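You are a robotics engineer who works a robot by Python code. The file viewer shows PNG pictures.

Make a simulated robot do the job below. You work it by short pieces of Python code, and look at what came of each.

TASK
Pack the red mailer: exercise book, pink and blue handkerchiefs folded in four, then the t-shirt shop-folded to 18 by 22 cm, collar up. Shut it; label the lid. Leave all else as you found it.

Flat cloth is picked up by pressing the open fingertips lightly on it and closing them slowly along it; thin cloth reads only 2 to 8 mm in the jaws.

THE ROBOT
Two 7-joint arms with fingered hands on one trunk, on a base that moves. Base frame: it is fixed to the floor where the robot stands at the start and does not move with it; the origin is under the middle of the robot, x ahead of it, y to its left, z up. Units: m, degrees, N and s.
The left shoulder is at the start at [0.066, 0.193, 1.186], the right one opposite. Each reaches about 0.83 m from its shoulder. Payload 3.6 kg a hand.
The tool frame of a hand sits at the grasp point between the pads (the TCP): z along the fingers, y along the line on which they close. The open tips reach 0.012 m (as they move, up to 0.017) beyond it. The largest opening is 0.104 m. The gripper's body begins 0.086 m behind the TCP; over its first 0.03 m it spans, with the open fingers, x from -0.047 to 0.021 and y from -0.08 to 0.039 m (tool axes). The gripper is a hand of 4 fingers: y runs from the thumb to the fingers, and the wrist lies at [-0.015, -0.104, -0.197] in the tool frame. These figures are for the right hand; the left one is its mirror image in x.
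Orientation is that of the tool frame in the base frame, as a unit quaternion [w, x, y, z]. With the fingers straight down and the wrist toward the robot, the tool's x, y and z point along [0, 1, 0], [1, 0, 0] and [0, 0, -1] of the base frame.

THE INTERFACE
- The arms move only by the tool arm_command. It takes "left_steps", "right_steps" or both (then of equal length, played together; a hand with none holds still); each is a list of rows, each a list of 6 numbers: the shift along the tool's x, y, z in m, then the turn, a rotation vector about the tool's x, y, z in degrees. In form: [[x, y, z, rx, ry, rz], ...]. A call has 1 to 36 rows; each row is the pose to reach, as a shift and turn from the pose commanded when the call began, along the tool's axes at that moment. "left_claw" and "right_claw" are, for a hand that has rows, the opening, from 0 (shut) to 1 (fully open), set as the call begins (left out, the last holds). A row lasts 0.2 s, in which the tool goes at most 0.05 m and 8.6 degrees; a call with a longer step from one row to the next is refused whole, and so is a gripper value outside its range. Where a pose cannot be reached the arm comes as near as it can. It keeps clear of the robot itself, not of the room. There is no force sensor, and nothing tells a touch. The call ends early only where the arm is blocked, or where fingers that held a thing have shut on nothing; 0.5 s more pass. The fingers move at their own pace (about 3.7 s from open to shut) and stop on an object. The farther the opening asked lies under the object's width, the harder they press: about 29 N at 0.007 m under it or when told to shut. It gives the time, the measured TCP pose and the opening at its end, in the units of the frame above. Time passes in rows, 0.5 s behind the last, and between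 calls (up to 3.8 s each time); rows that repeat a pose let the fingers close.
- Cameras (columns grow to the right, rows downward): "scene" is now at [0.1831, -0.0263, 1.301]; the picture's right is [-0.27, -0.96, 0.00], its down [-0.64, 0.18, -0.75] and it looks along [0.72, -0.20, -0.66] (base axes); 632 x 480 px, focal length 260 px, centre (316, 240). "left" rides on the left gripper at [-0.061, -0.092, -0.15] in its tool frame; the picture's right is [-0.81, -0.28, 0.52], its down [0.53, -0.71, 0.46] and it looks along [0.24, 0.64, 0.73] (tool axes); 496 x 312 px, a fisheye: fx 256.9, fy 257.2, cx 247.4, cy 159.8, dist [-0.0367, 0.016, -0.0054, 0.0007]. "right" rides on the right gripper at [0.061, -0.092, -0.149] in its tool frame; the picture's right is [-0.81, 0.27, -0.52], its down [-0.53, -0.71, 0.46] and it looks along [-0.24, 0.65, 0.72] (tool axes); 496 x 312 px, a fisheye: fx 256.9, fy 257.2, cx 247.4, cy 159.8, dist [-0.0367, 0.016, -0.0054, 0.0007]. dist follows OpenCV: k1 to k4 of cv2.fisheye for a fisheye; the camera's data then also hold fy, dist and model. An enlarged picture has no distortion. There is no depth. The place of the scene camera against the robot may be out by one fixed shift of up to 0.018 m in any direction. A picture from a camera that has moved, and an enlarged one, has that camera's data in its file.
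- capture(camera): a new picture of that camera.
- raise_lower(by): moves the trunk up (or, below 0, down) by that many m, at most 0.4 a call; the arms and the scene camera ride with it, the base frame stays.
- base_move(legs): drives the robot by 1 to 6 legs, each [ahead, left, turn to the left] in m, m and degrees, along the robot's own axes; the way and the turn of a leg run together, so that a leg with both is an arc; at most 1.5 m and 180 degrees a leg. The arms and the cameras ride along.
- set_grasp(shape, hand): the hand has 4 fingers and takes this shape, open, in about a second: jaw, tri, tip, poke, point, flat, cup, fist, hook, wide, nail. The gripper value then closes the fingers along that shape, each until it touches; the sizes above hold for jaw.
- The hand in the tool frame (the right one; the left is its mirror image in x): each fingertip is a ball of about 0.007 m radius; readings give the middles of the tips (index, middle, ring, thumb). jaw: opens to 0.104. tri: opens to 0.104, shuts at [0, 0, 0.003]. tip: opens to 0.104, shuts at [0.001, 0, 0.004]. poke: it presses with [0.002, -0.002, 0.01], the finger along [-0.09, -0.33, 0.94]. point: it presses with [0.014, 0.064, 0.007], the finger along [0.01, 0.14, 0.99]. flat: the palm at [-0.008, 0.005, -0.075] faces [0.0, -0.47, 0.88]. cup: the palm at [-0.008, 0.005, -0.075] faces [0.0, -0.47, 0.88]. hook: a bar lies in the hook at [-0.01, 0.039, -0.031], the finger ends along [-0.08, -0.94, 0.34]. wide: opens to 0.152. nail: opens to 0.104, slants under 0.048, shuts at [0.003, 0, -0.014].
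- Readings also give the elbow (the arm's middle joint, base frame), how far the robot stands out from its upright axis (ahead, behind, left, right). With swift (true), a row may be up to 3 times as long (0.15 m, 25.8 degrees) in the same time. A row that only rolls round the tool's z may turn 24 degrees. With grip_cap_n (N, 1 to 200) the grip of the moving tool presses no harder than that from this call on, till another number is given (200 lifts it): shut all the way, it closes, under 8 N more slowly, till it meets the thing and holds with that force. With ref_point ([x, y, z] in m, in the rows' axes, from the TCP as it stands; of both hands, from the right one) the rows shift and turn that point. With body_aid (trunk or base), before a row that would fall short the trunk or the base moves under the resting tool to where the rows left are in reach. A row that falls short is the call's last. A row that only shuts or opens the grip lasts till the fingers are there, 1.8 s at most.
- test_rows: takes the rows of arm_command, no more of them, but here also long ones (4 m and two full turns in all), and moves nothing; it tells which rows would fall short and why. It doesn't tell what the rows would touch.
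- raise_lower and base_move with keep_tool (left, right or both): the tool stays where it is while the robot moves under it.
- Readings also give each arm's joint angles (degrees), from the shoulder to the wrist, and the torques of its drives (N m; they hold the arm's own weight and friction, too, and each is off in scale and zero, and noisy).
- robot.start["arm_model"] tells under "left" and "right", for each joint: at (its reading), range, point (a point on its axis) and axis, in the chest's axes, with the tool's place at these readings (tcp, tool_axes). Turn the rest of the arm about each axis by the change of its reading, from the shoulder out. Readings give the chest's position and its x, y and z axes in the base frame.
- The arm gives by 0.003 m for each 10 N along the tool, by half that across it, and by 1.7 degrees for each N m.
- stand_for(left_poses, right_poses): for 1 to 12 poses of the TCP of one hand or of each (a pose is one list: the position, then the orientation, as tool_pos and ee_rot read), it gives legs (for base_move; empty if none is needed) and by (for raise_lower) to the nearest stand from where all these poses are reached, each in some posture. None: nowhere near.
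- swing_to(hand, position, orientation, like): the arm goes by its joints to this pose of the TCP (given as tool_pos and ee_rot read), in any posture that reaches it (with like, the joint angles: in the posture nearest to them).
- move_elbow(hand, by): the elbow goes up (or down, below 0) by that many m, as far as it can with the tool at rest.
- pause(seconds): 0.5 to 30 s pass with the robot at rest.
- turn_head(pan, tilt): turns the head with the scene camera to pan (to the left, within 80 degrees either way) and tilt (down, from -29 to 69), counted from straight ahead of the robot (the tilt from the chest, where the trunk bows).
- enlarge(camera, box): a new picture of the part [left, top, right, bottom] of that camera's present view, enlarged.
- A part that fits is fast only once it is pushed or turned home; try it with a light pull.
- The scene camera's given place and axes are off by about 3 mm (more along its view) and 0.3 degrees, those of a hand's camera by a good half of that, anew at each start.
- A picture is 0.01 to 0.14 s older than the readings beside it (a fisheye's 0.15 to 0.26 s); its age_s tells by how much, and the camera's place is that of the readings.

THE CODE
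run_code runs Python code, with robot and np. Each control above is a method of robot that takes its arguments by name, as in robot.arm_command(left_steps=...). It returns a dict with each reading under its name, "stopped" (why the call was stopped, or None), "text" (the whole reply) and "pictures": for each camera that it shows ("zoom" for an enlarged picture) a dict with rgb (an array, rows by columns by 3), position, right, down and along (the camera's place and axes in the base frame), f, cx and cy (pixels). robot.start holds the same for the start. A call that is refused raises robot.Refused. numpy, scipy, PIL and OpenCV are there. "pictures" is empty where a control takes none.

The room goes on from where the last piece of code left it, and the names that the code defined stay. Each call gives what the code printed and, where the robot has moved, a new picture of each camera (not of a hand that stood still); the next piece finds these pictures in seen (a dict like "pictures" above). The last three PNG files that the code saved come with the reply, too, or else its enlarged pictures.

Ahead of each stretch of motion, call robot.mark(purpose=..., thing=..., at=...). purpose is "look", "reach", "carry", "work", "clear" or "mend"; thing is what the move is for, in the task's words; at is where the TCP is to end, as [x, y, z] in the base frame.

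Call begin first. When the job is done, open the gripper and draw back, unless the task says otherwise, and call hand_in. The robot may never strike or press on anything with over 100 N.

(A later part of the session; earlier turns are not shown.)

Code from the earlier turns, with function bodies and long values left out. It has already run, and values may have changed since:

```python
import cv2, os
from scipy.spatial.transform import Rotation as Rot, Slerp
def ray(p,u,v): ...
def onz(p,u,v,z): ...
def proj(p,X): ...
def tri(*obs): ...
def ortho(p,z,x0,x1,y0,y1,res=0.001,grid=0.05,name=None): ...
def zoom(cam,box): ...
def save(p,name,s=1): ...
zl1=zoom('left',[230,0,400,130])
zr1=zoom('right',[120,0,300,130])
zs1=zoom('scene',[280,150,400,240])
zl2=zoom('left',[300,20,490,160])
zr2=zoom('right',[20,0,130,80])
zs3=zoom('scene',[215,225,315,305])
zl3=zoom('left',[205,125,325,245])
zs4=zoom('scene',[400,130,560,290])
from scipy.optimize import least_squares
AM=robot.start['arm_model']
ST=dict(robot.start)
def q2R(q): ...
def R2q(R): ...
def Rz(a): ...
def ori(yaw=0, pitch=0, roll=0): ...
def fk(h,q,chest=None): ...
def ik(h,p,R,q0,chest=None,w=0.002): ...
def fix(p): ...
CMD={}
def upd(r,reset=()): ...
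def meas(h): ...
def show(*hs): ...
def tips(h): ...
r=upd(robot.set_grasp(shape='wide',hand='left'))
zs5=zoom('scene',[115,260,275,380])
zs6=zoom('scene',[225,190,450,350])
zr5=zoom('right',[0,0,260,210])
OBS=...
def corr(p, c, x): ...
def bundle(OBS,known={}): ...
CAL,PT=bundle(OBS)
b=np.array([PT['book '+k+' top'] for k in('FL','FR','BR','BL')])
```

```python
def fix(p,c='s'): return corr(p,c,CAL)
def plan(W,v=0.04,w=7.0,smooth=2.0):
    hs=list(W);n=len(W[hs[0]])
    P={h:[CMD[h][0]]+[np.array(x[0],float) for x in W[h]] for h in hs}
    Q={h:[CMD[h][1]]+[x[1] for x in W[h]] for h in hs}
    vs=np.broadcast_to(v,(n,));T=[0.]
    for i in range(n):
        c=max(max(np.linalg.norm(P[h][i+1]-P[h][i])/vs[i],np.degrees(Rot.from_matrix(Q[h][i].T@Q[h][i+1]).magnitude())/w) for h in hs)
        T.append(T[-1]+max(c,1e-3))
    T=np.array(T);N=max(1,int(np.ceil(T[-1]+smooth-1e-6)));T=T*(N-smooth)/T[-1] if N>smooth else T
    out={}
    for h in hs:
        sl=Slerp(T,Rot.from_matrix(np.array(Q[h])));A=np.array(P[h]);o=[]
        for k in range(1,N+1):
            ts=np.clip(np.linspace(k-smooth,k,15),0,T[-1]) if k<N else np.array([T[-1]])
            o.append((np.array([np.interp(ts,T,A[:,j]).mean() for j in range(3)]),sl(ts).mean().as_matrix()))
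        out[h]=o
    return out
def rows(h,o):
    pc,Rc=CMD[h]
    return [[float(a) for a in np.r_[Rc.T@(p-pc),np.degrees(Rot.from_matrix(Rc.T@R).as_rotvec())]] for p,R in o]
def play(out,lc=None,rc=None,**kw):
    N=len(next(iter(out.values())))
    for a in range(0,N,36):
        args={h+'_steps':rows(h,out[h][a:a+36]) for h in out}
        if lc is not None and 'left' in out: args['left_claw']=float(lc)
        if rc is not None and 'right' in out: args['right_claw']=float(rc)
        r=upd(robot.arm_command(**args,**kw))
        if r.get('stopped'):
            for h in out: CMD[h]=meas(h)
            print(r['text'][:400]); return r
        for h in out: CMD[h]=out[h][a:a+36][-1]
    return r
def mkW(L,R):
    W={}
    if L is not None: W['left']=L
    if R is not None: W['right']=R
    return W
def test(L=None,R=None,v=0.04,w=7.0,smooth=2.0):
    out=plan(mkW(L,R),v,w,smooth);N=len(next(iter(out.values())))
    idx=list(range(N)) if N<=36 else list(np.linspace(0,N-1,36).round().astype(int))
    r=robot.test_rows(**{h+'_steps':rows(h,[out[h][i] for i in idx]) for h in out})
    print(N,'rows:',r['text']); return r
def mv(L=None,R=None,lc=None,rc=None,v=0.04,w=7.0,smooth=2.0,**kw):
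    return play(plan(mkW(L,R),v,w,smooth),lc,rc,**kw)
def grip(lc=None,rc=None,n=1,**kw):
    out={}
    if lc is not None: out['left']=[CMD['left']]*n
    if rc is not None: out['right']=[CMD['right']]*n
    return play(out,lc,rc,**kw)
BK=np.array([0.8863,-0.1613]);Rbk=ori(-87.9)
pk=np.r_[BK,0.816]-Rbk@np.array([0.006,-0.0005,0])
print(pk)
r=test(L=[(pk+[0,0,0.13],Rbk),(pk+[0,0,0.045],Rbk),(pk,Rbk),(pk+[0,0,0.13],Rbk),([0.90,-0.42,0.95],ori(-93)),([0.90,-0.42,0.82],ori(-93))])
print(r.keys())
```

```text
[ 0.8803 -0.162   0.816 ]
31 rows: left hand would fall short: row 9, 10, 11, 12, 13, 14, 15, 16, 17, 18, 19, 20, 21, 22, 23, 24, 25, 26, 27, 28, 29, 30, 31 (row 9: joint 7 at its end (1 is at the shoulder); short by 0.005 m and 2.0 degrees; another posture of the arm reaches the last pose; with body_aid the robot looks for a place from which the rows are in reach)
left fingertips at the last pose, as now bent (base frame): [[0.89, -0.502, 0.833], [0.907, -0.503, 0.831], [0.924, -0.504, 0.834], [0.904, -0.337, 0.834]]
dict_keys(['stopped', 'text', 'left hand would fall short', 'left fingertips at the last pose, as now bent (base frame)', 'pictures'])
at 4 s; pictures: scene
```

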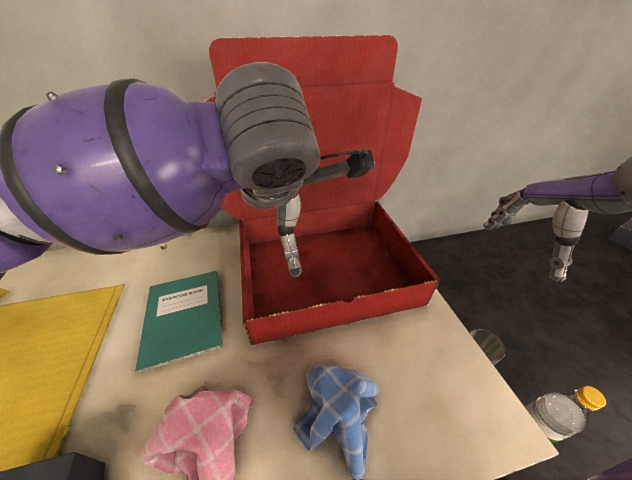

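```python
def _rot(a,t):
    K=np.array([[0,-a[2],a[1]],[a[2],0,-a[0]],[-a[1],a[0],0]]);return np.eye(3)+np.sin(t)*K+(1-np.cos(t))*K@K
_M={h:(np.array(AM[h]['axis'])/np.linalg.norm(AM[h]['axis'],axis=1)[:,None],np.array(AM[h]['point']),np.array(AM[h]['at']),np.array(AM[h]['range']),np.array(AM[h]['tcp']),Rot.from_matrix(np.array(AM[h]['tool_axes']).T).as_matrix()) for h in('left','right')}
def chest_now(): return np.array(ST['chest position']),np.array(ST['chest axes']).T
def chest_at(x,y,hd=0,z=1.1952):
    return np.array([x,y,0])+Rz(hd)@np.array([0.0514,0,z]),Rz(hd)@np.array(robot.start['chest axes']).T
def fkj(h,q,chest=None):
    ax,pt,at,rg,tcp,Rt=_M[h];cp,cR=chest if chest is not None else chest_now()
    R=cR.copy();t=cp.copy();P=[];Z=[]
    for i in range(7):
        P.append(R@pt[i]+t);Z.append(R@ax[i]);Ri=_rot(ax[i],np.radians(q[i]-at[i]))
        t=R@(pt[i]-Ri@pt[i])+t;R=R@Ri
    p=R@tcp+t;P=np.array(P);Z=np.array(Z)
    return p,R@Rt,P,np.vstack([np.cross(Z,p-P).T,Z.T])
def ik2(h,p,R,q0,chest=None,it=60,lim=True):
    rg=_M[h][3];q=np.array(q0,float)
    for _ in range(it):
        pp,RR,P,J=fkj(h,q,chest);e=np.r_[p-pp,0.3*Rot.from_matrix(R@RR.T).as_rotvec()];J[3:]*=0.3
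        if np.linalg.norm(e)<2e-4: return q,P
        d=np.degrees(J.T@np.linalg.solve(J@J.T+2e-4*np.eye(6),e));d*=min(1,20/np.abs(d).max());q=q+d
        if lim: q=np.clip(q,rg[:,0],rg[:,1])
    return None,None
def margin(h,q):
    rg=_M[h][3];return np.minimum(q-rg[:,0],rg[:,1]-q)
def sols(h,p,R,chest=None,n=40,seed=0):
    rg=_M[h][3];g=np.random.default_rng(seed);o=[]
    for _ in range(n):
        q,P=ik2(h,np.array(p,float),R,rg[:,0]+(rg[:,1]-rg[:,0])*g.uniform(.15,.85,7),chest)
        if q is not None:o.append((margin(h,q).min(),q,P[3]))
    o.sort(key=lambda a:-a[0]);return o
def psols(h,p,R,chest=None,k=3):
    o=sols(h,p,R,chest)
    for sg in(1,-1):
        for m,q,e in [a for a in o if a[1][5]*sg>0][:k]: print('  ',h,'m%.0f'%m,q.round(0),'elbow',e.round(2))
print('L book');psols('left',pk,Rbk)
print('L box');psols('left',[0.9,-0.42,0.82],ori(-93))
print('R book');psols('right',pk,ori(92))
print('R box');psols('right',[0.9,-0.42,0.82],ori(87))
for yaw in(0,-45,-90):
    print('L hanky',yaw);psols('left',[0.65,-0.17,0.835],ori(yaw),k=2)
```

```text
L book
   left m53 [ 88.  42. -75.  73. -74.  62. 111.] elbow [0.64 0.06 1.07]
   left m31 [  68.   30.  -33.   73. -102.   84.  112.] elbow [0.61 0.02 0.99]
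   left m21 [ 117.   39. -126.   73.  -32.   43.   93.] elbow [0.67 0.05 1.17]
   left m33 [ 69.  32. -36.  73.  80. -82. -68.] elbow [0.61 0.02 1.  ]
   left m33 [ 69.  32. -36.  73.  80. -82. -68.] elbow [0.61 0.02 1.  ]
   left m28 [ 66.  28. -28.  73.  74. -87. -69.] elbow [0.61 0.01 0.99]
L box
   left m25 [ 108.    2. -114.   47.  -42.   46.  111.] elbow [ 0.72 -0.14  1.13]
   left m15 [  78.   -8.  -30.   47. -128.   80.  115.] elbow [ 0.66 -0.18  1.01]
   left m14 [  77.   -9.  -26.   47. -132.   81.  114.] elbow [ 0.66 -0.19  1.01]
   left m26 [ 103.    3. -102.   47.  123.  -50.  -64.] elbow [ 0.71 -0.14  1.11]
   left m25 [ 90.   2. -68.  47.  88. -64. -59.] elbow [ 0.69 -0.14  1.06]
   left m21 [ 83.  -2. -50.  47.  71. -72. -61.] elbow [ 0.68 -0.16  1.03]
R book
   right m7 [  78.  -16.  -32.   42. -131.   76.  117.] elbow [ 0.65 -0.41  1.02]
   right m6 [  78.  -17.  -30.   42. -134.   77.  116.] elbow [ 0.65 -0.41  1.02]
   right m4 [  77.  -19.  -24.   42. -139.   78.  114.] elbow [ 0.64 -0.4   1.02]
   right m17 [ 102.   -6. -102.   42.  121.  -49.  -60.] elbow [ 0.7  -0.45  1.1 ]
   right m17 [ 92.  -6. -77.  42.  93. -59. -57.] elbow [ 0.68 -0.45  1.07]
   right m17 [ 103.   -6. -104.   42.  123.  -48.  -61.] elbow [ 0.7  -0.45  1.1 ]
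R box
   right m46 [ 84.  29. -62.  65. -86.  69. 115.] elbow [ 0.65 -0.64  1.05]
   right m35 [ 109.   30. -112.   65.  -45.   48.  103.] elbow [ 0.68 -0.65  1.14]
   right m30 [  73.   19.  -33.   65. -109.   85.  112.] elbow [ 0.63 -0.6   1.  ]
   right m35 [ 76.  23. -42.  65.  78. -80. -66.] elbow [ 0.63 -0.61  1.01]
   right m34 [ 75.  22. -41.  65.  77. -81. -66.] elbow [ 0.63 -0.61  1.01]
   right m28 [ 72.  17. -29.  65.  67. -87. -69.] elbow [ 0.63 -0.59  0.99]
L hanky 0
L hanky -45
L hanky -90
   left m13 [  22.   28.   -2.  131. -113.  101.  126.] elbow [0.42 0.02 0.91]
   left m13 [  24.   44.  -12.  131. -106.   85.  132.] elbow [0.43 0.09 0.96]
   left m13 [ 27.  50. -17. 131.  76. -79. -46.] elbow [0.44 0.11 0.98]
   left m13 [ 45.  67. -43. 131.  82. -59. -42.] elbow [0.48 0.16 1.06]
at 4 s; pictures: none, as the robot has not moved
```

```python
def simswing(h,q1,n=11):
    q0=np.array(ST[h+'_joint angles'])
    sx=-1 if h=='left' else 1
    for s in np.linspace(0,1,n):
        q=q0+(np.array(q1)-q0)*s;p,R,P,_=fkj(h,q)
        print('%.1f'%s,'tcp',p.round(2),'cam',(p+R@[0.061*sx,-0.092,-0.15]).round(2),'wrist',P[5].round(2),'elb',P[3].round(2),'z',R[:,2].round(2))
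ph=pk+[0,0,0.12]
for like in([90,42,-75,73,106,-62,-69],[75,32,-40,73,80,-82,-68],[88,42,-75,73,-74,62,111]):
    q1,P=ik2('left',ph,Rbk,like);print(q1.round(0));simswing('left',q1)
```

```text
[100.  47. -73.  82. 109. -71. -58.]
0.0 tcp [ 0.82 -0.38  1.03] cam [ 0.72 -0.44  1.18] wrist [ 0.71 -0.36  1.23] elb [ 0.72 -0.08  1.17] z [-0.  0. -1.]
0.1 tcp [ 0.75 -0.42  1.02] cam [ 0.73 -0.43  1.2 ] wrist [ 0.74 -0.34  1.22] elb [ 0.72 -0.06  1.16] z [-0.42 -0.25 -0.87]
0.2 tcp [ 0.7  -0.46  1.06] cam [ 0.76 -0.41  1.23] wrist [ 0.77 -0.32  1.22] elb [ 0.71 -0.05  1.16] z [-0.7  -0.52 -0.49]
0.3 tcp [ 0.71 -0.49  1.14] cam [ 0.81 -0.38  1.24] wrist [ 0.79 -0.3   1.21] elb [ 0.71 -0.03  1.15] z [-0.69 -0.73  0.04]
0.4 tcp [ 0.78 -0.49  1.22] cam [ 0.87 -0.33  1.23] wrist [ 0.82 -0.27  1.2 ] elb [ 0.7  -0.01  1.15] z [-0.34 -0.79  0.51]
0.5 tcp [ 0.89 -0.45  1.26] cam [ 0.92 -0.27  1.2 ] wrist [ 0.84 -0.24  1.19] elb [0.69 0.01 1.14] z [ 0.21 -0.67  0.72]
0.6 tcp [ 1.   -0.37  1.23] cam [ 0.94 -0.21  1.15] wrist [ 0.85 -0.21  1.18] elb [0.68 0.02 1.14] z [ 0.73 -0.4   0.56]
0.7 tcp [ 1.06 -0.28  1.14] cam [ 0.93 -0.16  1.1 ] wrist [ 0.87 -0.17  1.17] elb [0.67 0.04 1.13] z [ 0.99 -0.1   0.12]
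0.8 tcp [ 1.05 -0.21  1.03] cam [ 0.89 -0.13  1.07] wrist [ 0.88 -0.13  1.15] elb [0.66 0.05 1.13] z [ 0.9   0.1  -0.43]
0.9 tcp [ 0.98 -0.18  0.96] cam [ 0.85 -0.1   1.06] wrist [ 0.89 -0.1   1.14] elb [0.65 0.07 1.13] z [ 0.51  0.13 -0.85]
1.0 tcp [ 0.88 -0.16  0.94] cam [ 0.82 -0.07  1.09] wrist [ 0.89 -0.06  1.13] elb [0.64 0.08 1.13] z [ 0.  0. -1.]
[ 79.  36. -36.  82.  86. -91. -55.]
0.0 tcp [ 0.82 -0.38  1.03] cam [ 0.72 -0.44  1.18] wrist [ 0.71 -0.36  1.23] elb [ 0.72 -0.08  1.17] z [-0.  0. -1.]
0.1 tcp [ 0.75 -0.44  1.03] cam [ 0.73 -0.43  1.22] wrist [ 0.74 -0.35  1.23] elb [ 0.72 -0.07  1.15] z [-0.4  -0.33 -0.85]
0.2 tcp [ 0.71 -0.5   1.1 ] cam [ 0.76 -0.41  1.26] wrist [ 0.77 -0.32  1.23] elb [ 0.71 -0.06  1.14] z [-0.67 -0.62 -0.41]
0.3 tcp [ 0.72 -0.51  1.2 ] cam [ 0.81 -0.37  1.28] wrist [ 0.79 -0.3   1.23] elb [ 0.71 -0.04  1.12] z [-0.63 -0.75  0.18]
0.4 tcp [ 0.8  -0.48  1.3 ] cam [ 0.87 -0.31  1.27] wrist [ 0.81 -0.27  1.22] elb [ 0.7  -0.03  1.11] z [-0.27 -0.67  0.69]
0.5 tcp [ 0.92 -0.41  1.33] cam [ 0.92 -0.25  1.23] wrist [ 0.84 -0.24  1.21] elb [ 0.69 -0.02  1.1 ] z [ 0.27 -0.42  0.87]
0.6 tcp [ 1.03 -0.32  1.28] cam [ 0.94 -0.2   1.17] wrist [ 0.85 -0.21  1.2 ] elb [ 0.68 -0.01  1.08] z [ 0.75 -0.09  0.65]
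0.7 tcp [ 1.08 -0.24  1.17] cam [ 0.93 -0.16  1.11] wrist [ 0.87 -0.17  1.18] elb [0.67 0.01 1.07] z [0.98 0.16 0.14]
0.8 tcp [ 1.06 -0.19  1.05] cam [ 0.89 -0.13  1.08] wrist [ 0.88 -0.14  1.17] elb [0.66 0.02 1.06] z [ 0.86  0.24 -0.45]
0.9 tcp [ 0.99 -0.17  0.96] cam [ 0.85 -0.11  1.07] wrist [ 0.89 -0.1   1.15] elb [0.65 0.03 1.05] z [ 0.48  0.16 -0.86]
1.0 tcp [ 0.88 -0.16  0.94] cam [ 0.82 -0.07  1.09] wrist [ 0.89 -0.06  1.13] elb [0.63 0.04 1.05] z [ 0.  0. -1.]
[ 99.  47. -73.  82. -72.  71. 122.]
0.0 tcp [ 0.82 -0.38  1.03] cam [ 0.72 -0.44  1.18] wrist [ 0.71 -0.36  1.23] elb [ 0.72 -0.08  1.17] z [-0.  0. -1.]
0.1 tcp [ 0.83 -0.38  1.02] cam [ 0.78 -0.42  1.19] wrist [ 0.74 -0.34  1.22] elb [ 0.72 -0.06  1.16] z [-0.08 -0.26 -0.96]
0.2 tcp [ 0.84 -0.37  1.01] cam [ 0.83 -0.39  1.2 ] wrist [ 0.77 -0.32  1.22] elb [ 0.71 -0.05  1.16] z [-0.05 -0.49 -0.87]
0.3 tcp [ 0.86 -0.35  1.  ] cam [ 0.87 -0.34  1.19] wrist [ 0.79 -0.3   1.21] elb [ 0.71 -0.03  1.15] z [ 0.09 -0.64 -0.76]
0.4 tcp [ 0.88 -0.33  0.99] cam [ 0.9  -0.28  1.17] wrist [ 0.82 -0.27  1.2 ] elb [ 0.7  -0.01  1.15] z [ 0.28 -0.68 -0.68]
0.5 tcp [ 0.9  -0.3   0.98] cam [ 0.91 -0.21  1.15] wrist [ 0.84 -0.24  1.19] elb [0.69 0.01 1.14] z [ 0.47 -0.61 -0.64]
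0.6 tcp [ 0.9  -0.27  0.97] cam [ 0.9  -0.16  1.12] wrist [ 0.85 -0.21  1.18] elb [0.68 0.02 1.14] z [ 0.59 -0.44 -0.68]
0.7 tcp [ 0.9  -0.23  0.95] cam [ 0.88 -0.12  1.1 ] wrist [ 0.87 -0.17  1.17] elb [0.67 0.04 1.13] z [ 0.61 -0.23 -0.76]
0.8 tcp [ 0.9  -0.2   0.94] cam [ 0.85 -0.09  1.08] wrist [ 0.88 -0.13  1.15] elb [0.66 0.05 1.13] z [ 0.49 -0.05 -0.87]
0.9 tcp [ 0.89 -0.18  0.94] cam [ 0.83 -0.08  1.08] wrist [ 0.89 -0.1   1.14] elb [0.65 0.07 1.13] z [ 0.27  0.04 -0.96]
1.0 tcp [ 0.88 -0.16  0.94] cam [ 0.82 -0.07  1.09] wrist [ 0.89 -0.06  1.13] elb [0.64 0.08 1.13] z [ 0.  0. -1.]
at 4 s; pictures: none, as the robot has not moved
```

```python
ph=np.array([0.77,-0.15,0.98])
q1,P=ik2('left',ph,Rbk,[95,50,-80,100,115,-62,-62]);print(q1.round(0));simswing('left',q1)
robot.mark(purpose='reach',thing='exercise book',at=[float(a) for a in pk])
try:
    r=upd(robot.swing_to(hand='left',position=[float(a) for a in ph],orientation=R2q(Rbk),like=[float(a) for a in q1]),('left',))
    show('left')
    r=test(L=[(pk+[0,0,0.06],Rbk),(pk,Rbk),(pk+[0,0,0.13],Rbk),([0.90,-0.42,0.95],ori(-93)),([0.90,-0.42,0.82],ori(-93))])
except robot.Refused as e: print('refused',e)
```

```text
[106.  66. -78. 113. 112. -66. -45.]
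0.0 tcp [ 0.82 -0.38  1.03] cam [ 0.72 -0.44  1.18] wrist [ 0.71 -0.36  1.23] elb [ 0.72 -0.08  1.17] z [-0.  0. -1.]
0.1 tcp [ 0.75 -0.41  1.02] cam [ 0.72 -0.42  1.2 ] wrist [ 0.73 -0.34  1.23] elb [ 0.71 -0.05  1.17] z [-0.41 -0.24 -0.88]
0.2 tcp [ 0.68 -0.44  1.05] cam [ 0.74 -0.4   1.22] wrist [ 0.75 -0.31  1.22] elb [ 0.71 -0.03  1.16] z [-0.7  -0.49 -0.51]
0.3 tcp [ 0.67 -0.46  1.13] cam [ 0.78 -0.36  1.24] wrist [ 0.76 -0.28  1.21] elb [0.7  0.   1.16] z [-0.72 -0.69 -0.  ]
0.4 tcp [ 0.71 -0.46  1.21] cam [ 0.83 -0.31  1.24] wrist [ 0.78 -0.24  1.21] elb [0.68 0.03 1.16] z [-0.41 -0.79  0.46]
0.5 tcp [ 0.8  -0.43  1.26] cam [ 0.86 -0.26  1.21] wrist [ 0.78 -0.21  1.2 ] elb [0.67 0.05 1.16] z [ 0.12 -0.73  0.68]
0.6 tcp [ 0.9  -0.37  1.24] cam [ 0.87 -0.2   1.16] wrist [ 0.79 -0.18  1.2 ] elb [0.65 0.07 1.16] z [ 0.65 -0.53  0.54]
0.7 tcp [ 0.96 -0.29  1.17] cam [ 0.85 -0.15  1.12] wrist [ 0.79 -0.14  1.19] elb [0.63 0.1  1.16] z [ 0.96 -0.27  0.12]
0.8 tcp [ 0.95 -0.22  1.08] cam [ 0.8  -0.12  1.1 ] wrist [ 0.79 -0.11  1.19] elb [0.61 0.12 1.16] z [ 0.9  -0.06 -0.42]
0.9 tcp [ 0.88 -0.18  1.  ] cam [ 0.75 -0.09  1.1 ] wrist [ 0.79 -0.08  1.18] elb [0.59 0.13 1.16] z [ 0.53  0.03 -0.85]
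1.0 tcp [ 0.77 -0.15  0.98] cam [ 0.71 -0.06  1.13] wrist [ 0.78 -0.05  1.18] elb [0.57 0.15 1.16] z [ 0.  0. -1.]
left pos [ 0.7703 -0.1502  0.9802] err [0. 0. 0.] rot err 0.0 w 0.1517 q [101.6, 65.4, -73.6, 112.9, 110.2, -67.1, -44.0] elb [0.567, 0.147, 1.155]
t 9.7 base [0.3383, -0.3076, -1.4] chest [0.3858, -0.3131, 1.1962]
21 rows: every row is in reach
left fingertips at the last pose, as now bent (base frame): [[0.888, -0.503, 0.835], [0.905, -0.504, 0.834], [0.922, -0.505, 0.838], [0.904, -0.338, 0.836]]
at 10 s; pictures: scene, left
```

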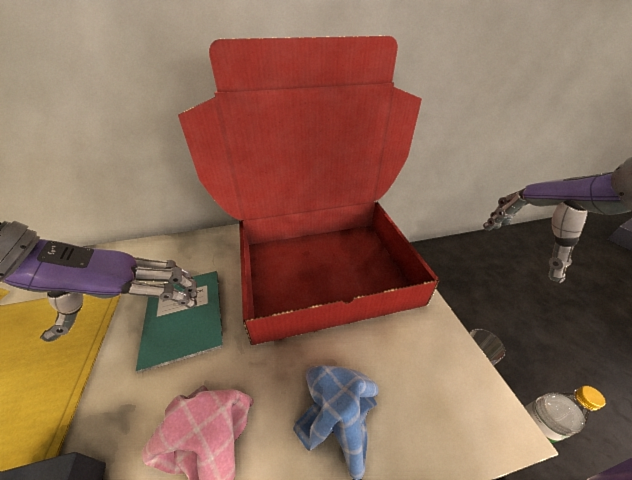

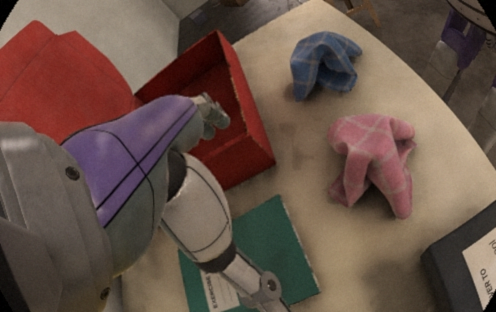

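```python
S2=dict(seen)
zl6=zoom('left',[320,100,430,225]); zl7=zoom('left',[280,20,375,110]); zs7=zoom('scene',[165,25,440,235])
r=mv(L=[(pk+[0,0,0.07],Rbk),(pk+[0,0,0.028],Rbk)],v=[0.04,0.03])
show('left');print(tips('left'))
zs8=zoom('scene',[100,240,260,380]); zl8=zoom('left',[170,90,370,312])
```

```text
left pos [ 0.8803 -0.163   0.8439] err [-0.     -0.001  -0.0001] rot err 0.4 w 0.1517 q [92.0, 44.2, -76.9, 76.2, 107.9, -63.0, -66.5] elb [0.637, 0.071, 1.091]
t 11.8 base [0.3383, -0.3076, -1.4] chest [0.3859, -0.313, 1.1954]
[[ 0.8763 -0.2463  0.8585]
 [ 0.8941 -0.2456  0.8576]
 [ 0.9106 -0.245   0.8608]
 [ 0.8776 -0.0797  0.8591]]
at 12 s; pictures: scene, left, 033_zoom.png, 035_zoom.png, 036_zoom.png
```

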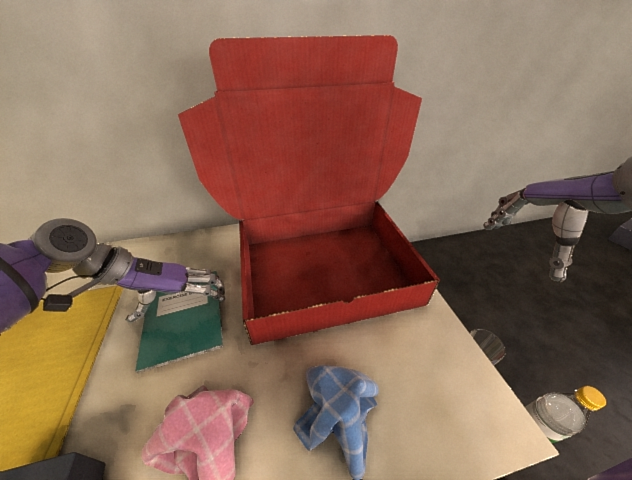

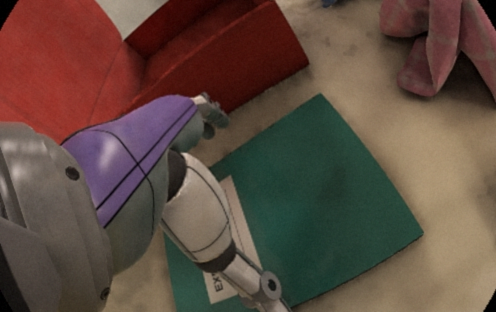

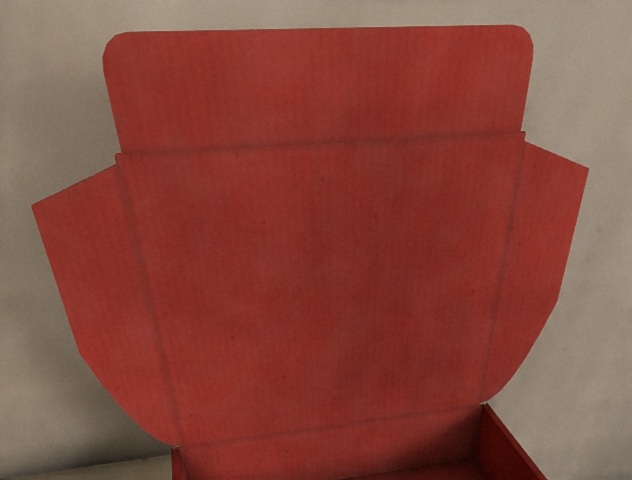

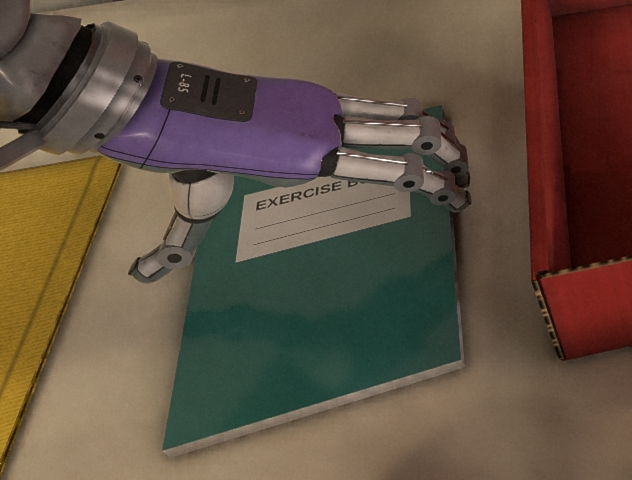

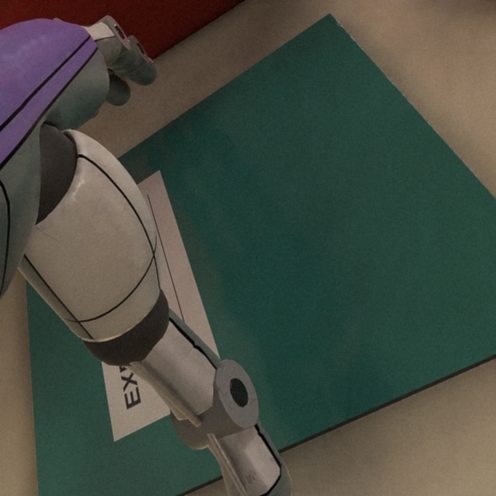

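```python
p=fix(zl8,'l');c=np.r_[BK,0];ey=Rz(2.1)[:,1]
for uv in[(329,14),(120,157),(495,353),(285,449),(185,493)]:
    X=onz(p,*uv,0.8293);print(X,(X-c)@ey)
print([(t-c)@ey for t in tips('left')])
im=zs8['rgb'].copy()
for u,v in proj(fix(zs8),tips('left')): cv2.circle(im,(int(round(u)),int(round(v))),3,(255,255,0),1)
im2=zl8['rgb'].copy()
for u,v in proj(p,tips('left')): cv2.circle(im2,(int(round(u)),int(round(v))),3,(255,255,0),1)
save(im[130:330,100:500],'a.png',2.5);save(im2[:150,50:250],'b.png',3)
```

```text
[ 0.7897 -0.2392  0.8293] -0.0742738569156144
[ 0.9169 -0.235   0.8293] -0.07477090781993957
[ 0.811  -0.0908  0.8293] 0.07317502519639178
[ 0.8796 -0.0877  0.8293] 0.07383255438593128
[ 0.9185 -0.0863  0.8293] 0.0737735265982351
[np.float64(-0.08461703511931143), np.float64(-0.08450189848888894), np.float64(-0.08457217780883437), np.float64(0.08185198400001109)]
at 12 s; pictures: a.png, b.png
```

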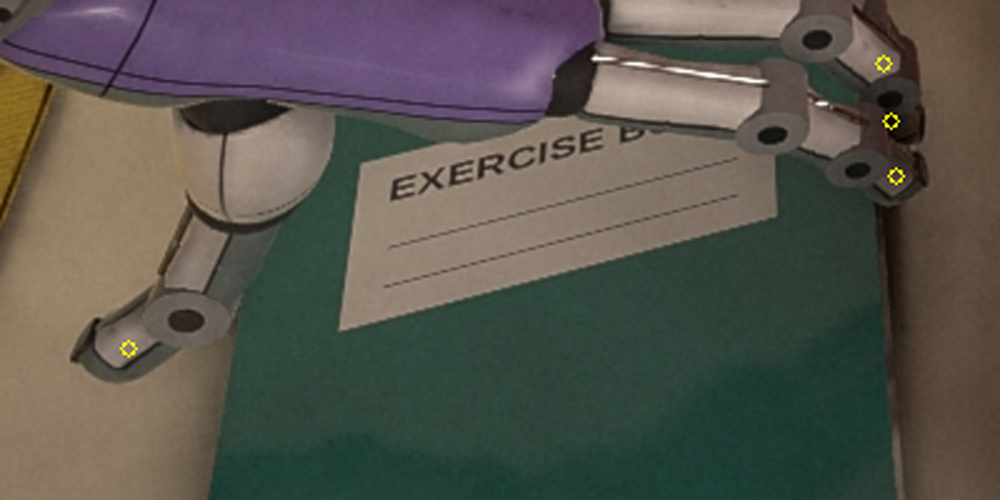

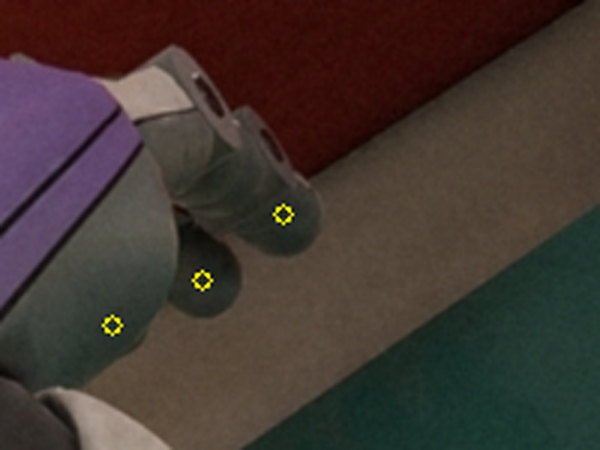

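```python
pk2=np.array([pk[0],pk[1]+0.0007,0.814])
r=mv(L=[(pk2,Rbk)],v=0.015)
show('left');print(tips('left'),ST['left_joint torques'])
r=grip(lc=0.9,n=2,grip_cap_n=16)
show('left');print(tips('left'),ST['left_joint torques'])
z=zoom('scene',[100,240,260,380]);z=zoom('left',[170,70,330,230])
```

```text
left pos [ 0.8807 -0.1619  0.8148] err [ 0.0004 -0.0006  0.0008] rot err 0.3 w 0.1517 q [89.1, 42.5, -76.7, 72.9, 107.3, -61.4, -69.5] elb [0.637, 0.064, 1.077]
t 13.3 base [0.3383, -0.3076, -1.4] chest [0.3858, -0.313, 1.1954]
[[ 0.8769 -0.2453  0.8291]
 [ 0.8947 -0.2445  0.8282]
 [ 0.9111 -0.2439  0.8314]
 [ 0.8778 -0.0785  0.8313]] [14.05, 2.19, 5.27, 1.1, 0.49, 0.22, -0.01]
left pos [ 0.8809 -0.1626  0.8168] err [ 0.0006 -0.0013  0.0028] rot err 0.4 w 0.1479 q [89.1, 42.6, -76.5, 73.0, 107.6, -61.4, -69.7] elb [0.637, 0.064, 1.077]
t 14.4 base [0.3383, -0.3076, -1.4] chest [0.3855, -0.3131, 1.1954]
[[ 0.8778 -0.2419  0.8274]
 [ 0.8948 -0.2424  0.8287]
 [ 0.9113 -0.2398  0.8292]
 [ 0.8777 -0.0797  0.8316]] [12.7, 2.77, 4.35, 1.03, 0.04, 0.07, -0.01]
at 14 s; pictures: scene, left, 040_zoom.png, 041_zoom.png
```

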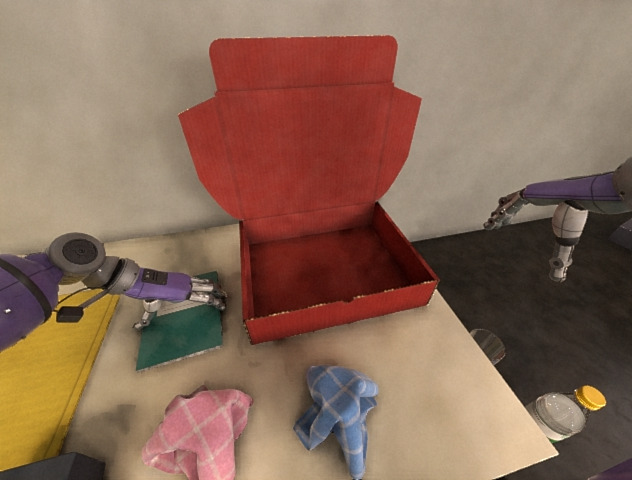

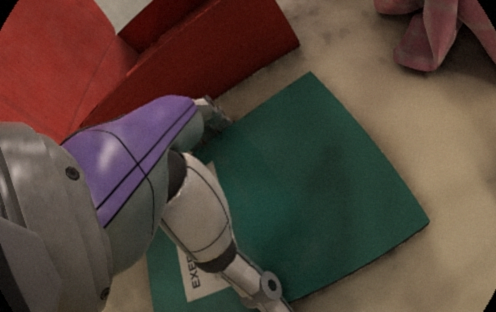

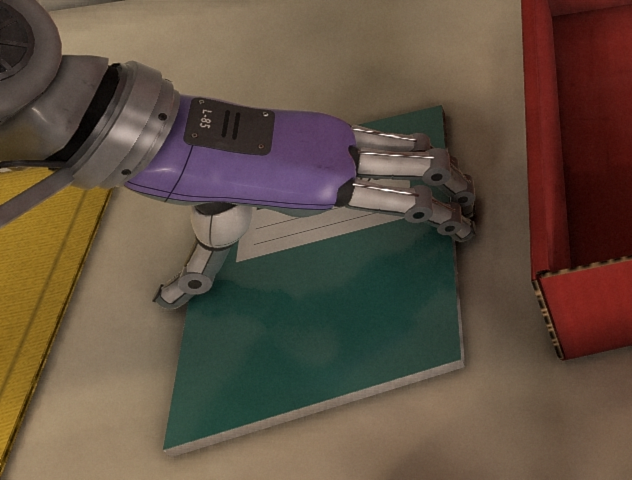

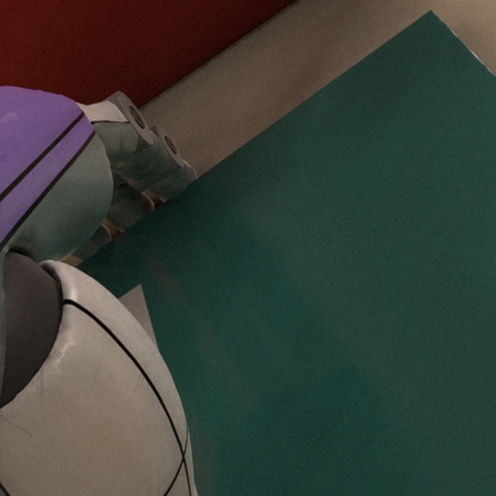

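```python
robot.mark(purpose='carry',thing='exercise book',at=[0.915,-0.43,0.82])
r=mv(L=[(pk2+[0,0,0.02],Rbk),(pk2+[0,0,0.06],Rbk)],v=[0.01,0.025])
show('left');print(tips('left'))
```

```text
STOPPED: stopped in row 6 (left hand): the held thing left the tool; the commanded pose is now the measured one
time_s: 15.9
left_tool_pos: [0.8807, -0.1617, 0.8741]
left_ee_rot: [0.0, 1.0, 0.016, 0.002]
left_width: 0.1396
left_shape: wide
left_fingertips: [[-0.0057, 0.0713, -0.0064], [0.0104, 0.0739, -0.0072], [0.0289, 0.0759, -0.0097], [-0.0004, -0.073, -0.0066]]
left_joint angles: [94.7, 45.7, -76.4, 78.8, 108.4, -65.1, -63.8]
left_joint torques: [15.34, 1.98, 6.68, 0.65, 0.69, 0.1, 0.01]
left_elbow: [0.
left pos [ 0.8807 -0.1617  0.8741] err [0. 0. 0.] rot err 0.0 w 0.1396 q [94.7, 45.7, -76.4, 78.8, 108.4, -65.1, -63.8] elb [0.637, 0.077, 1.105]
t 15.9 base [0.3383, -0.3076, -1.4] chest [0.3858, -0.3131, 1.1958]
[[ 0.8773 -0.2331  0.8805]
 [ 0.8934 -0.2352  0.8813]
 [ 0.912  -0.2366  0.8839]
 [ 0.8779 -0.0888  0.8807]]
at 16 s; pictures: scene, left
```

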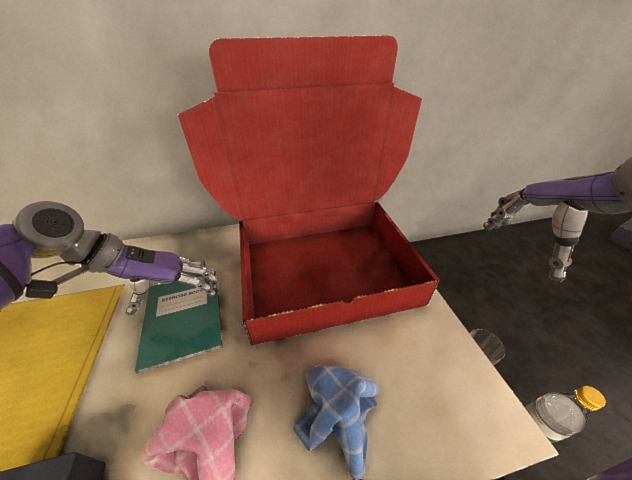

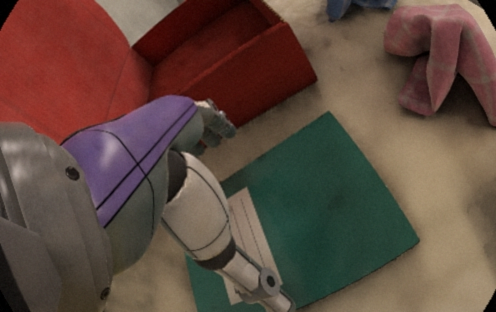

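```python
zs9=zoom('scene',[130,320,230,380]); zl9=zoom('left',[280,90,440,270])
print('R');psols('right',[0.886,-0.25,0.826],ori(0,0,0))
print('R box');psols('right',[0.91,-0.60,0.83],ori(-3,0,0))
print(ori(0,0,20)[:,2])
print('L');psols('left',[0.886,-0.075,0.826],ori(0,0,-20))
print('L box');psols('left',[0.91,-0.42,0.83],ori(-3,0,-20))
```

```text
R
   right m20 [ 100.    9. -100.   85. -144.   73.  -91.] elbow [ 0.7  -0.53  1.09]
   right m9 [  87.    9.  -82.   85. -155.   80. -104.] elbow [ 0.67 -0.53  1.04]
   right m0 [  53.  -13.  -33.   85.  164.   84. -148.] elbow [ 0.56 -0.42  0.93]
   right m32 [ 93.   9. -90.  85.  30. -77.  82.] elbow [ 0.69 -0.54  1.06]
   right m32 [ 88.   9. -83.  85.  26. -80.  77.] elbow [ 0.67 -0.53  1.04]
   right m31 [ 105.    8. -106.   85.   41.  -69.   93.] elbow [ 0.7  -0.53  1.12]
R box
   right m22 [  65.   50.  -46.   95. -142.   62. -141.] elbow [ 0.54 -0.74  1.03]
   right m15 [  54.   39.  -26.   95. -149.   70. -154.] elbow [ 0.53 -0.7   0.98]
   right m0 [  49.   22.   -5.   95. -161.   78. -172.] elbow [ 0.53 -0.62  0.93]
   right m49 [ 74.  54. -60.  95.  41. -58.  45.] elbow [ 0.55 -0.75  1.06]
   right m49 [ 74.  54. -60.  95.  41. -58.  45.] elbow [ 0.55 -0.75  1.06]
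   right m49 [ 70.  53. -54.  95.  39. -59.  43.] elbow [ 0.55 -0.74  1.05]
[ 0.      0.342  -0.9397]
L
   left m35 [  61.   61.  -50.   99. -124.   42. -137.] elbow [0.53 0.14 1.05]
   left m27 [  49.   53.  -32.   99. -126.   51. -145.] elbow [0.51 0.12 1.01]
   left m7 [  40.   30.   -2.   99. -137.   70. -165.] elbow [0.5  0.03 0.93]
   left m45 [ 43.  45. -18.  99.  50. -59.  27.] elbow [0.51 0.09 0.98]
   left m45 [ 77.  65. -72.  99.  57. -35.  51.] elbow [0.54 0.15 1.09]
   left m45 [ 69.  63. -62.  99.  57. -38.  47.] elbow [0.54 0.14 1.08]
L box
   left m15 [  87.   15.  -81.   83. -149.   58.  -98.] elbow [ 0.68 -0.08  1.04]
   left m11 [  80.   13.  -71.   83. -153.   61. -106.] elbow [ 0.66 -0.08  1.01]
   left m7 [  75.   11.  -64.   83. -157.   64. -111.] elbow [ 0.65 -0.09  0.99]
   left m38 [ 90.  15. -86.  83.  32. -56.  85.] elbow [ 0.69 -0.07  1.05]
   left m38 [ 87.  15. -81.  83.  31. -58.  82.] elbow [ 0.68 -0.08  1.04]
   left m35 [ 77.  12. -67.  83.  25. -63.  71.] elbow [ 0.66 -0.09  1.  ]
at 16 s; pictures: 045_zoom.png, 046_zoom.png
```

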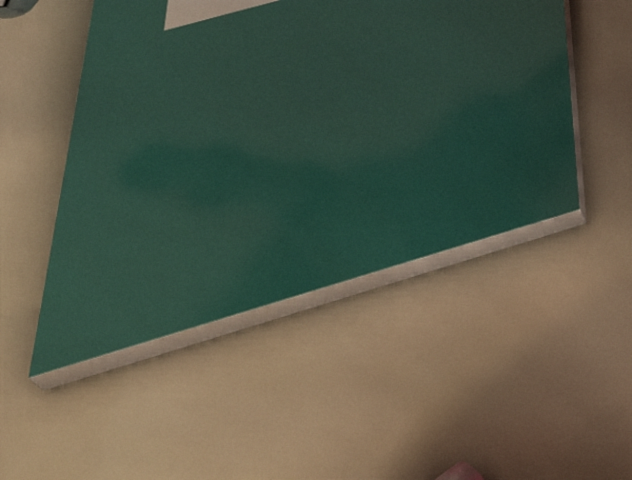

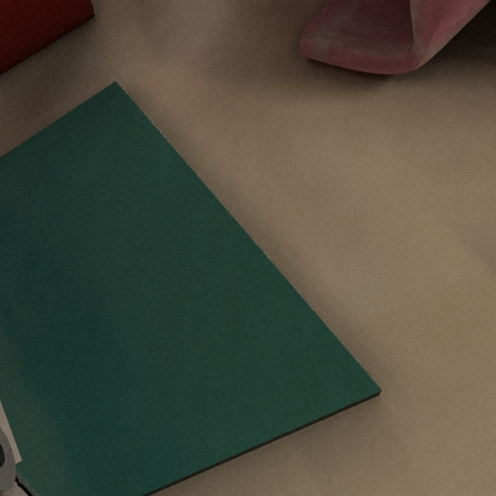

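```python
p=fix(zs9)
def height(p,top,bot,z0):
    B=onz(p,*bot,z0);o,d=ray(p,*top);t=(B[:2]-o[:2])@d[:2]/(d[:2]@d[:2]);return o+t*d,B
print(height(p,(29,377),(47,391),0.8215),height(p,(582,208),(586,223),0.8215))
print(tri((p,29,377),(fix(zl9,'l'),381,391)),tri((p,582,208),(fix(zl9,'l'),116,82)))
phR=np.array([0.85,-0.27,0.97])
q1,P=ik2('right',phR,ori(0),[100,20,-85,100,35,-80,80]);print(q1.round(0));simswing('right',q1)
```

```text
(array([ 0.7826, -0.0912,  0.8317]), array([ 0.7828, -0.0915,  0.8215])) (array([ 0.7893, -0.2383,  0.8299]), array([ 0.789 , -0.2376,  0.8215]))
(array([ 0.7839, -0.0904,  0.8297]), [0.0003, 0.0003]) (array([ 0.7894, -0.2387,  0.8305]), [0.0005, 0.0005])
[105.  15. -81. 105.  44. -95.  83.]
0.0 tcp [ 0.7  -0.73  1.03] cam [ 0.61 -0.66  1.18] wrist [ 0.59 -0.74  1.23] elb [ 0.4  -0.69  1.44] z [ 0. -0. -1.]
0.1 tcp [ 0.73 -0.75  1.02] cam [ 0.62 -0.68  1.16] wrist [ 0.59 -0.76  1.19] elb [ 0.37 -0.75  1.39] z [ 0.19  0.07 -0.98]
0.2 tcp [ 0.76 -0.76  1.  ] cam [ 0.65 -0.69  1.13] wrist [ 0.6  -0.76  1.15] elb [ 0.36 -0.79  1.32] z [ 0.32  0.12 -0.94]
0.3 tcp [ 0.79 -0.75  0.97] cam [ 0.68 -0.68  1.1 ] wrist [ 0.62 -0.75  1.12] elb [ 0.38 -0.81  1.26] z [ 0.38  0.17 -0.91]
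0.4 tcp [ 0.82 -0.72  0.94] cam [ 0.72 -0.66  1.07] wrist [ 0.65 -0.72  1.08] elb [ 0.41 -0.82  1.19] z [ 0.39  0.22 -0.89]
0.5 tcp [ 0.86 -0.66  0.91] cam [ 0.75 -0.61  1.06] wrist [ 0.69 -0.67  1.06] elb [ 0.45 -0.81  1.14] z [ 0.36  0.28 -0.89]
0.6 tcp [ 0.88 -0.59  0.9 ] cam [ 0.79 -0.54  1.05] wrist [ 0.73 -0.61  1.06] elb [ 0.51 -0.79  1.1 ] z [ 0.29  0.33 -0.9 ]
0.7 tcp [ 0.9 -0.5  0.9] cam [ 0.81 -0.46  1.06] wrist [ 0.76 -0.54  1.07] elb [ 0.57 -0.75  1.08] z [ 0.19  0.34 -0.92]
0.8 tcp [ 0.9  -0.41  0.92] cam [ 0.82 -0.37  1.08] wrist [ 0.78 -0.45  1.1 ] elb [ 0.62 -0.7   1.08] z [ 0.09  0.29 -0.95]
0.9 tcp [ 0.88 -0.33  0.94] cam [ 0.8  -0.29  1.1 ] wrist [ 0.77 -0.37  1.13] elb [ 0.67 -0.64  1.1 ] z [ 0.02  0.18 -0.98]
1.0 tcp [ 0.85 -0.27  0.97] cam [ 0.76 -0.21  1.12] wrist [ 0.75 -0.29  1.17] elb [ 0.7  -0.57  1.13] z [-0.  0. -1.]
at 16 s; pictures: none, as the robot has not moved
```

```python
robot.mark(purpose='mend',thing='exercise book',at=[0.883,-0.073,0.832])
r=upd(robot.set_grasp(shape='tip',hand='left'));r=upd(robot.set_grasp(shape='tip',hand='right'))
print(ST['left_fingertips'],ST['right_fingertips'],ST['left_width'],ST['right_width'])
show()
```

```text
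[[0.0005, 0.0586, 0.0022], [0.0092, -0.004, -0.0462], [0.0253, -0.0071, -0.0549], [-0.0007, -0.0596, 0.0008]] [[-0.0001, 0.0581, 0.0035], [-0.0086, -0.0033, -0.0452], [-0.0256, -0.0069, -0.0509], [0.0003, -0.0589, 0.0015]] 0.0911 0.1034
left pos [ 0.8807 -0.1616  0.874 ] err [ 0.      0.0001 -0.0001] rot err 0.1 w 0.0911 q [94.7, 45.6, -76.4, 78.7, 108.4, -65.2, -63.8] elb [0.637, 0.077, 1.105]
right pos [ 0.6968 -0.7265  1.0305] err [ 0.001  -0.0008 -0.0003] rot err 0.2 w 0.1034 q [30.9, 146.6, -41.2, 130.5, 6.4, 4.1, 122.5] elb [0.398, -0.694, 1.438]
t 17.8 base [0.3383, -0.3076, -1.4] chest [0.3858, -0.313, 1.1958]
at 18 s; pictures: scene, left
```

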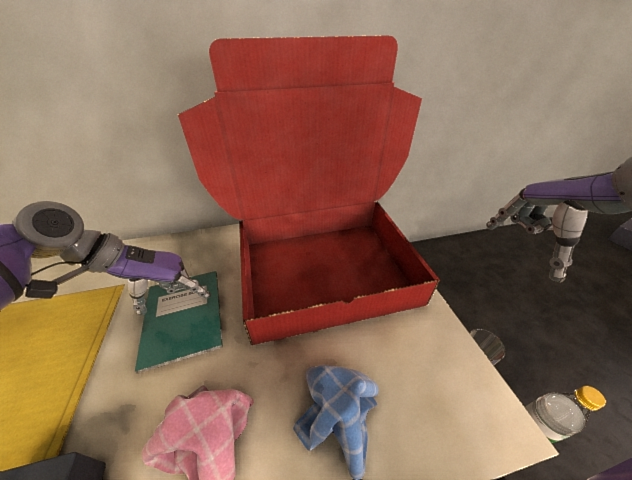

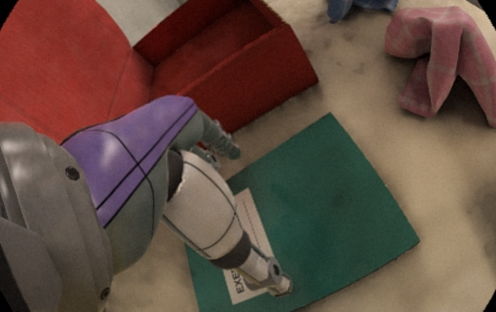

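```python
def bookposes(c,yaw,half,z):
    ey=Rz(yaw)[:,1];c=np.array([c[0],c[1],z])
    RL=Rz(yaw)@Rot.from_euler('x',-15,degrees=True).as_matrix()@ori(0,0.85)
    return (c+ey*(half+0.0005),RL),(c-ey*half,ori(yaw,0.85))
BK=np.array([0.8866,-0.1609]);BT=np.array([0.912,-0.522])
a=bookposes(BK,2.1,0.090,0.94);b=bookposes(BK,2.1,0.087,0.86);c_=bookposes(BK,2.1,0.086,0.8305)
d=bookposes(BK,2.1,0.075,0.95);e=bookposes(BT,-3,0.075,0.95);f=bookposes(BT,-3,0.075,0.835)
print(a[0][1][:,2])
L=[([0.88,-0.09,0.91],ori(-35,0,-8)),(a[0][0]-[0,0,0.03],a[0][1]),b[0]]
R=[([0.81,-0.45,1.01],ori(0)),(a[1][0]+[0,0,0.03],a[1][1]),b[1]]
r=test(L=L+[c_[0],d[0],e[0],f[0]],R=R+[c_[1],d[1],e[1],f[1]])
if 'every row is in reach' in r['text']:
    r=mv(L=L,R=R,lc=1,rc=1,v=[0.045,0.045,0.03]);show();print(tips('left'),tips('right'))
    z=zoom('scene',[100,240,280,380])
```

```text
[ 0.0243 -0.2581 -0.9658]
34 rows: right hand would fall short: row 2, 3, 4, 5, 6, 7, 8, 9, 10, 11, 12, 13, 14, 15, 16, 17, 18, 19, 20, 21, 22, 23, 24 (row 2: joint 2, 7 at its end (1 is at the shoulder); short by 0.011 m and 1.0 degrees; another posture of the arm reaches the last pose; with body_aid the robot looks for a place from which the rows are in reach)
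left fingertips at the last pose, as now bent (base frame): [[0.975, -0.45, 0.834], [0.912, -0.426, 0.878], [0.91, -0.408, 0.882], [0.857, -0.444, 0.833]]
right fingertips at the last pose, as now bent (base frame): [[0.967, -0.6, 0.833], [0.904, -0.606, 0.881], [0.9, -0.622, 0.889], [0.849, -0.594, 0.831]]
at 20 s; pictures: scene
```

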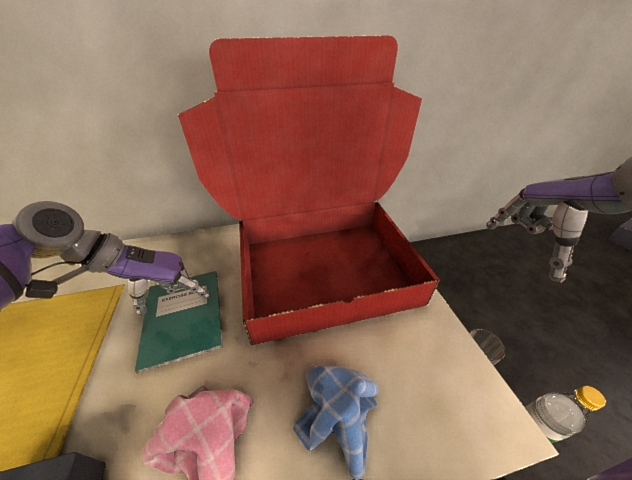

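```python
def swing(h,p,R,like):
    q1,P=ik2(h,np.array(p,float),R,like)
    r=upd(robot.swing_to(hand=h,position=[float(a) for a in p],orientation=R2q(R),like=[float(a) for a in (q1 if q1 is not None else like)]),(h,))
    return r
phR=np.array([0.82,-0.38,1.05])
q1,P=ik2('right',phR,ori(0),[105,30,-75,110,55,-95,75]);print(q1.round(0));simswing('right',q1,6)
r=swing('right',phR,ori(0),q1);show('right')
L=[([0.88,-0.085,0.905],ori(-25,0,-10)),b[0]]
R=[(a[1][0]+[-0.01,-0.01,0.03],a[1][1]),b[1]]
r=test(L=L+[c_[0],d[0],e[0],f[0]],R=R+[c_[1],d[1],e[1],f[1]])
if 'every row is in reach' in r['text']:
    r=mv(L=L,R=R,lc=1,rc=1,v=[0.045,0.03]);show();print(tips('left'),tips('right'))
    z=zoom('scene',[100,240,280,380])
```

```text
[ 110.   35.  -71.  122.   57. -100.   77.]
0.0 tcp [ 0.7  -0.73  1.03] cam [ 0.61 -0.66  1.18] wrist [ 0.59 -0.74  1.23] elb [ 0.4  -0.69  1.44] z [ 0. -0. -1.]
0.2 tcp [ 0.76 -0.75  1.03] cam [ 0.64 -0.68  1.15] wrist [ 0.59 -0.75  1.18] elb [ 0.36 -0.77  1.34] z [ 0.33  0.09 -0.94]
0.4 tcp [ 0.81 -0.72  1.  ] cam [ 0.7  -0.65  1.13] wrist [ 0.64 -0.71  1.14] elb [ 0.38 -0.82  1.23] z [ 0.43  0.18 -0.89]
0.6 tcp [ 0.86 -0.62  0.98] cam [ 0.75 -0.57  1.13] wrist [ 0.69 -0.63  1.14] elb [ 0.46 -0.81  1.15] z [ 0.34  0.28 -0.9 ]
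0.8 tcp [ 0.86 -0.49  1.  ] cam [ 0.77 -0.44  1.16] wrist [ 0.73 -0.52  1.18] elb [ 0.57 -0.76  1.13] z [ 0.14  0.27 -0.95]
1.0 tcp [ 0.82 -0.38  1.05] cam [ 0.73 -0.32  1.2 ] wrist [ 0.72 -0.4   1.25] elb [ 0.67 -0.67  1.17] z [ 0.  0. -1.]
right pos [ 0.8201 -0.3796  1.0499] err [0. 0. 0.] rot err 0.0 w 0.104 q [107.9, 34.2, -68.0, 122.3, 55.3, -101.9, 75.7] elb [0.667, -0.666, 1.156]
t 25.8 base [0.3383, -0.3076, -1.4] chest [0.386, -0.3129, 1.1952]
31 rows: every row is in reach
left fingertips at the last pose, as now bent (base frame): [[0.975, -0.45, 0.834], [0.912, -0.426, 0.878], [0.91, -0.408, 0.882], [0.857, -0.444, 0.833]]
right fingertips at the last pose, as now bent (base frame): [[0.966, -0.601, 0.835], [0.903, -0.607, 0.883], [0.899, -0.623, 0.891], [0.848, -0.595, 0.833]]
left pos [ 0.8837 -0.0738  0.8601] err [ 0.0003 -0.0003  0.0001] rot err 0.2 w 0.091 q [85.9, 66.8, -78.3, 106.4, 49.6, -42.6, 61.8] elb [0.546, 0.151, 1.116]
right pos [ 0.8901 -0.2494  0.8599] err [ 0.0003 -0.0016 -0.0001] rot err 0.1 w 0.104 q [93.9, 10.5, -85.6, 88.6, 30.8, -79.9, 77.5] elb [0.687, -0.541, 1.069]
t 29.6 base [0.3383, -0.3076, -1.4] chest [0.3858, -0.3131, 1.1956]
[[ 0.9423 -0.0713  0.8587]
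 [ 0.8782 -0.0532  0.9023]
 [ 0.8742 -0.0356  0.9065]
 [ 0.8242 -0.0773  0.8587]] [[ 0.9479 -0.248   0.8583]
 [ 0.8856 -0.259   0.9063]
 [ 0.8834 -0.275   0.9146]
 [ 0.83   -0.2521  0.8562]]
at 30 s; pictures: scene, right, left, 055_zoom.png
```

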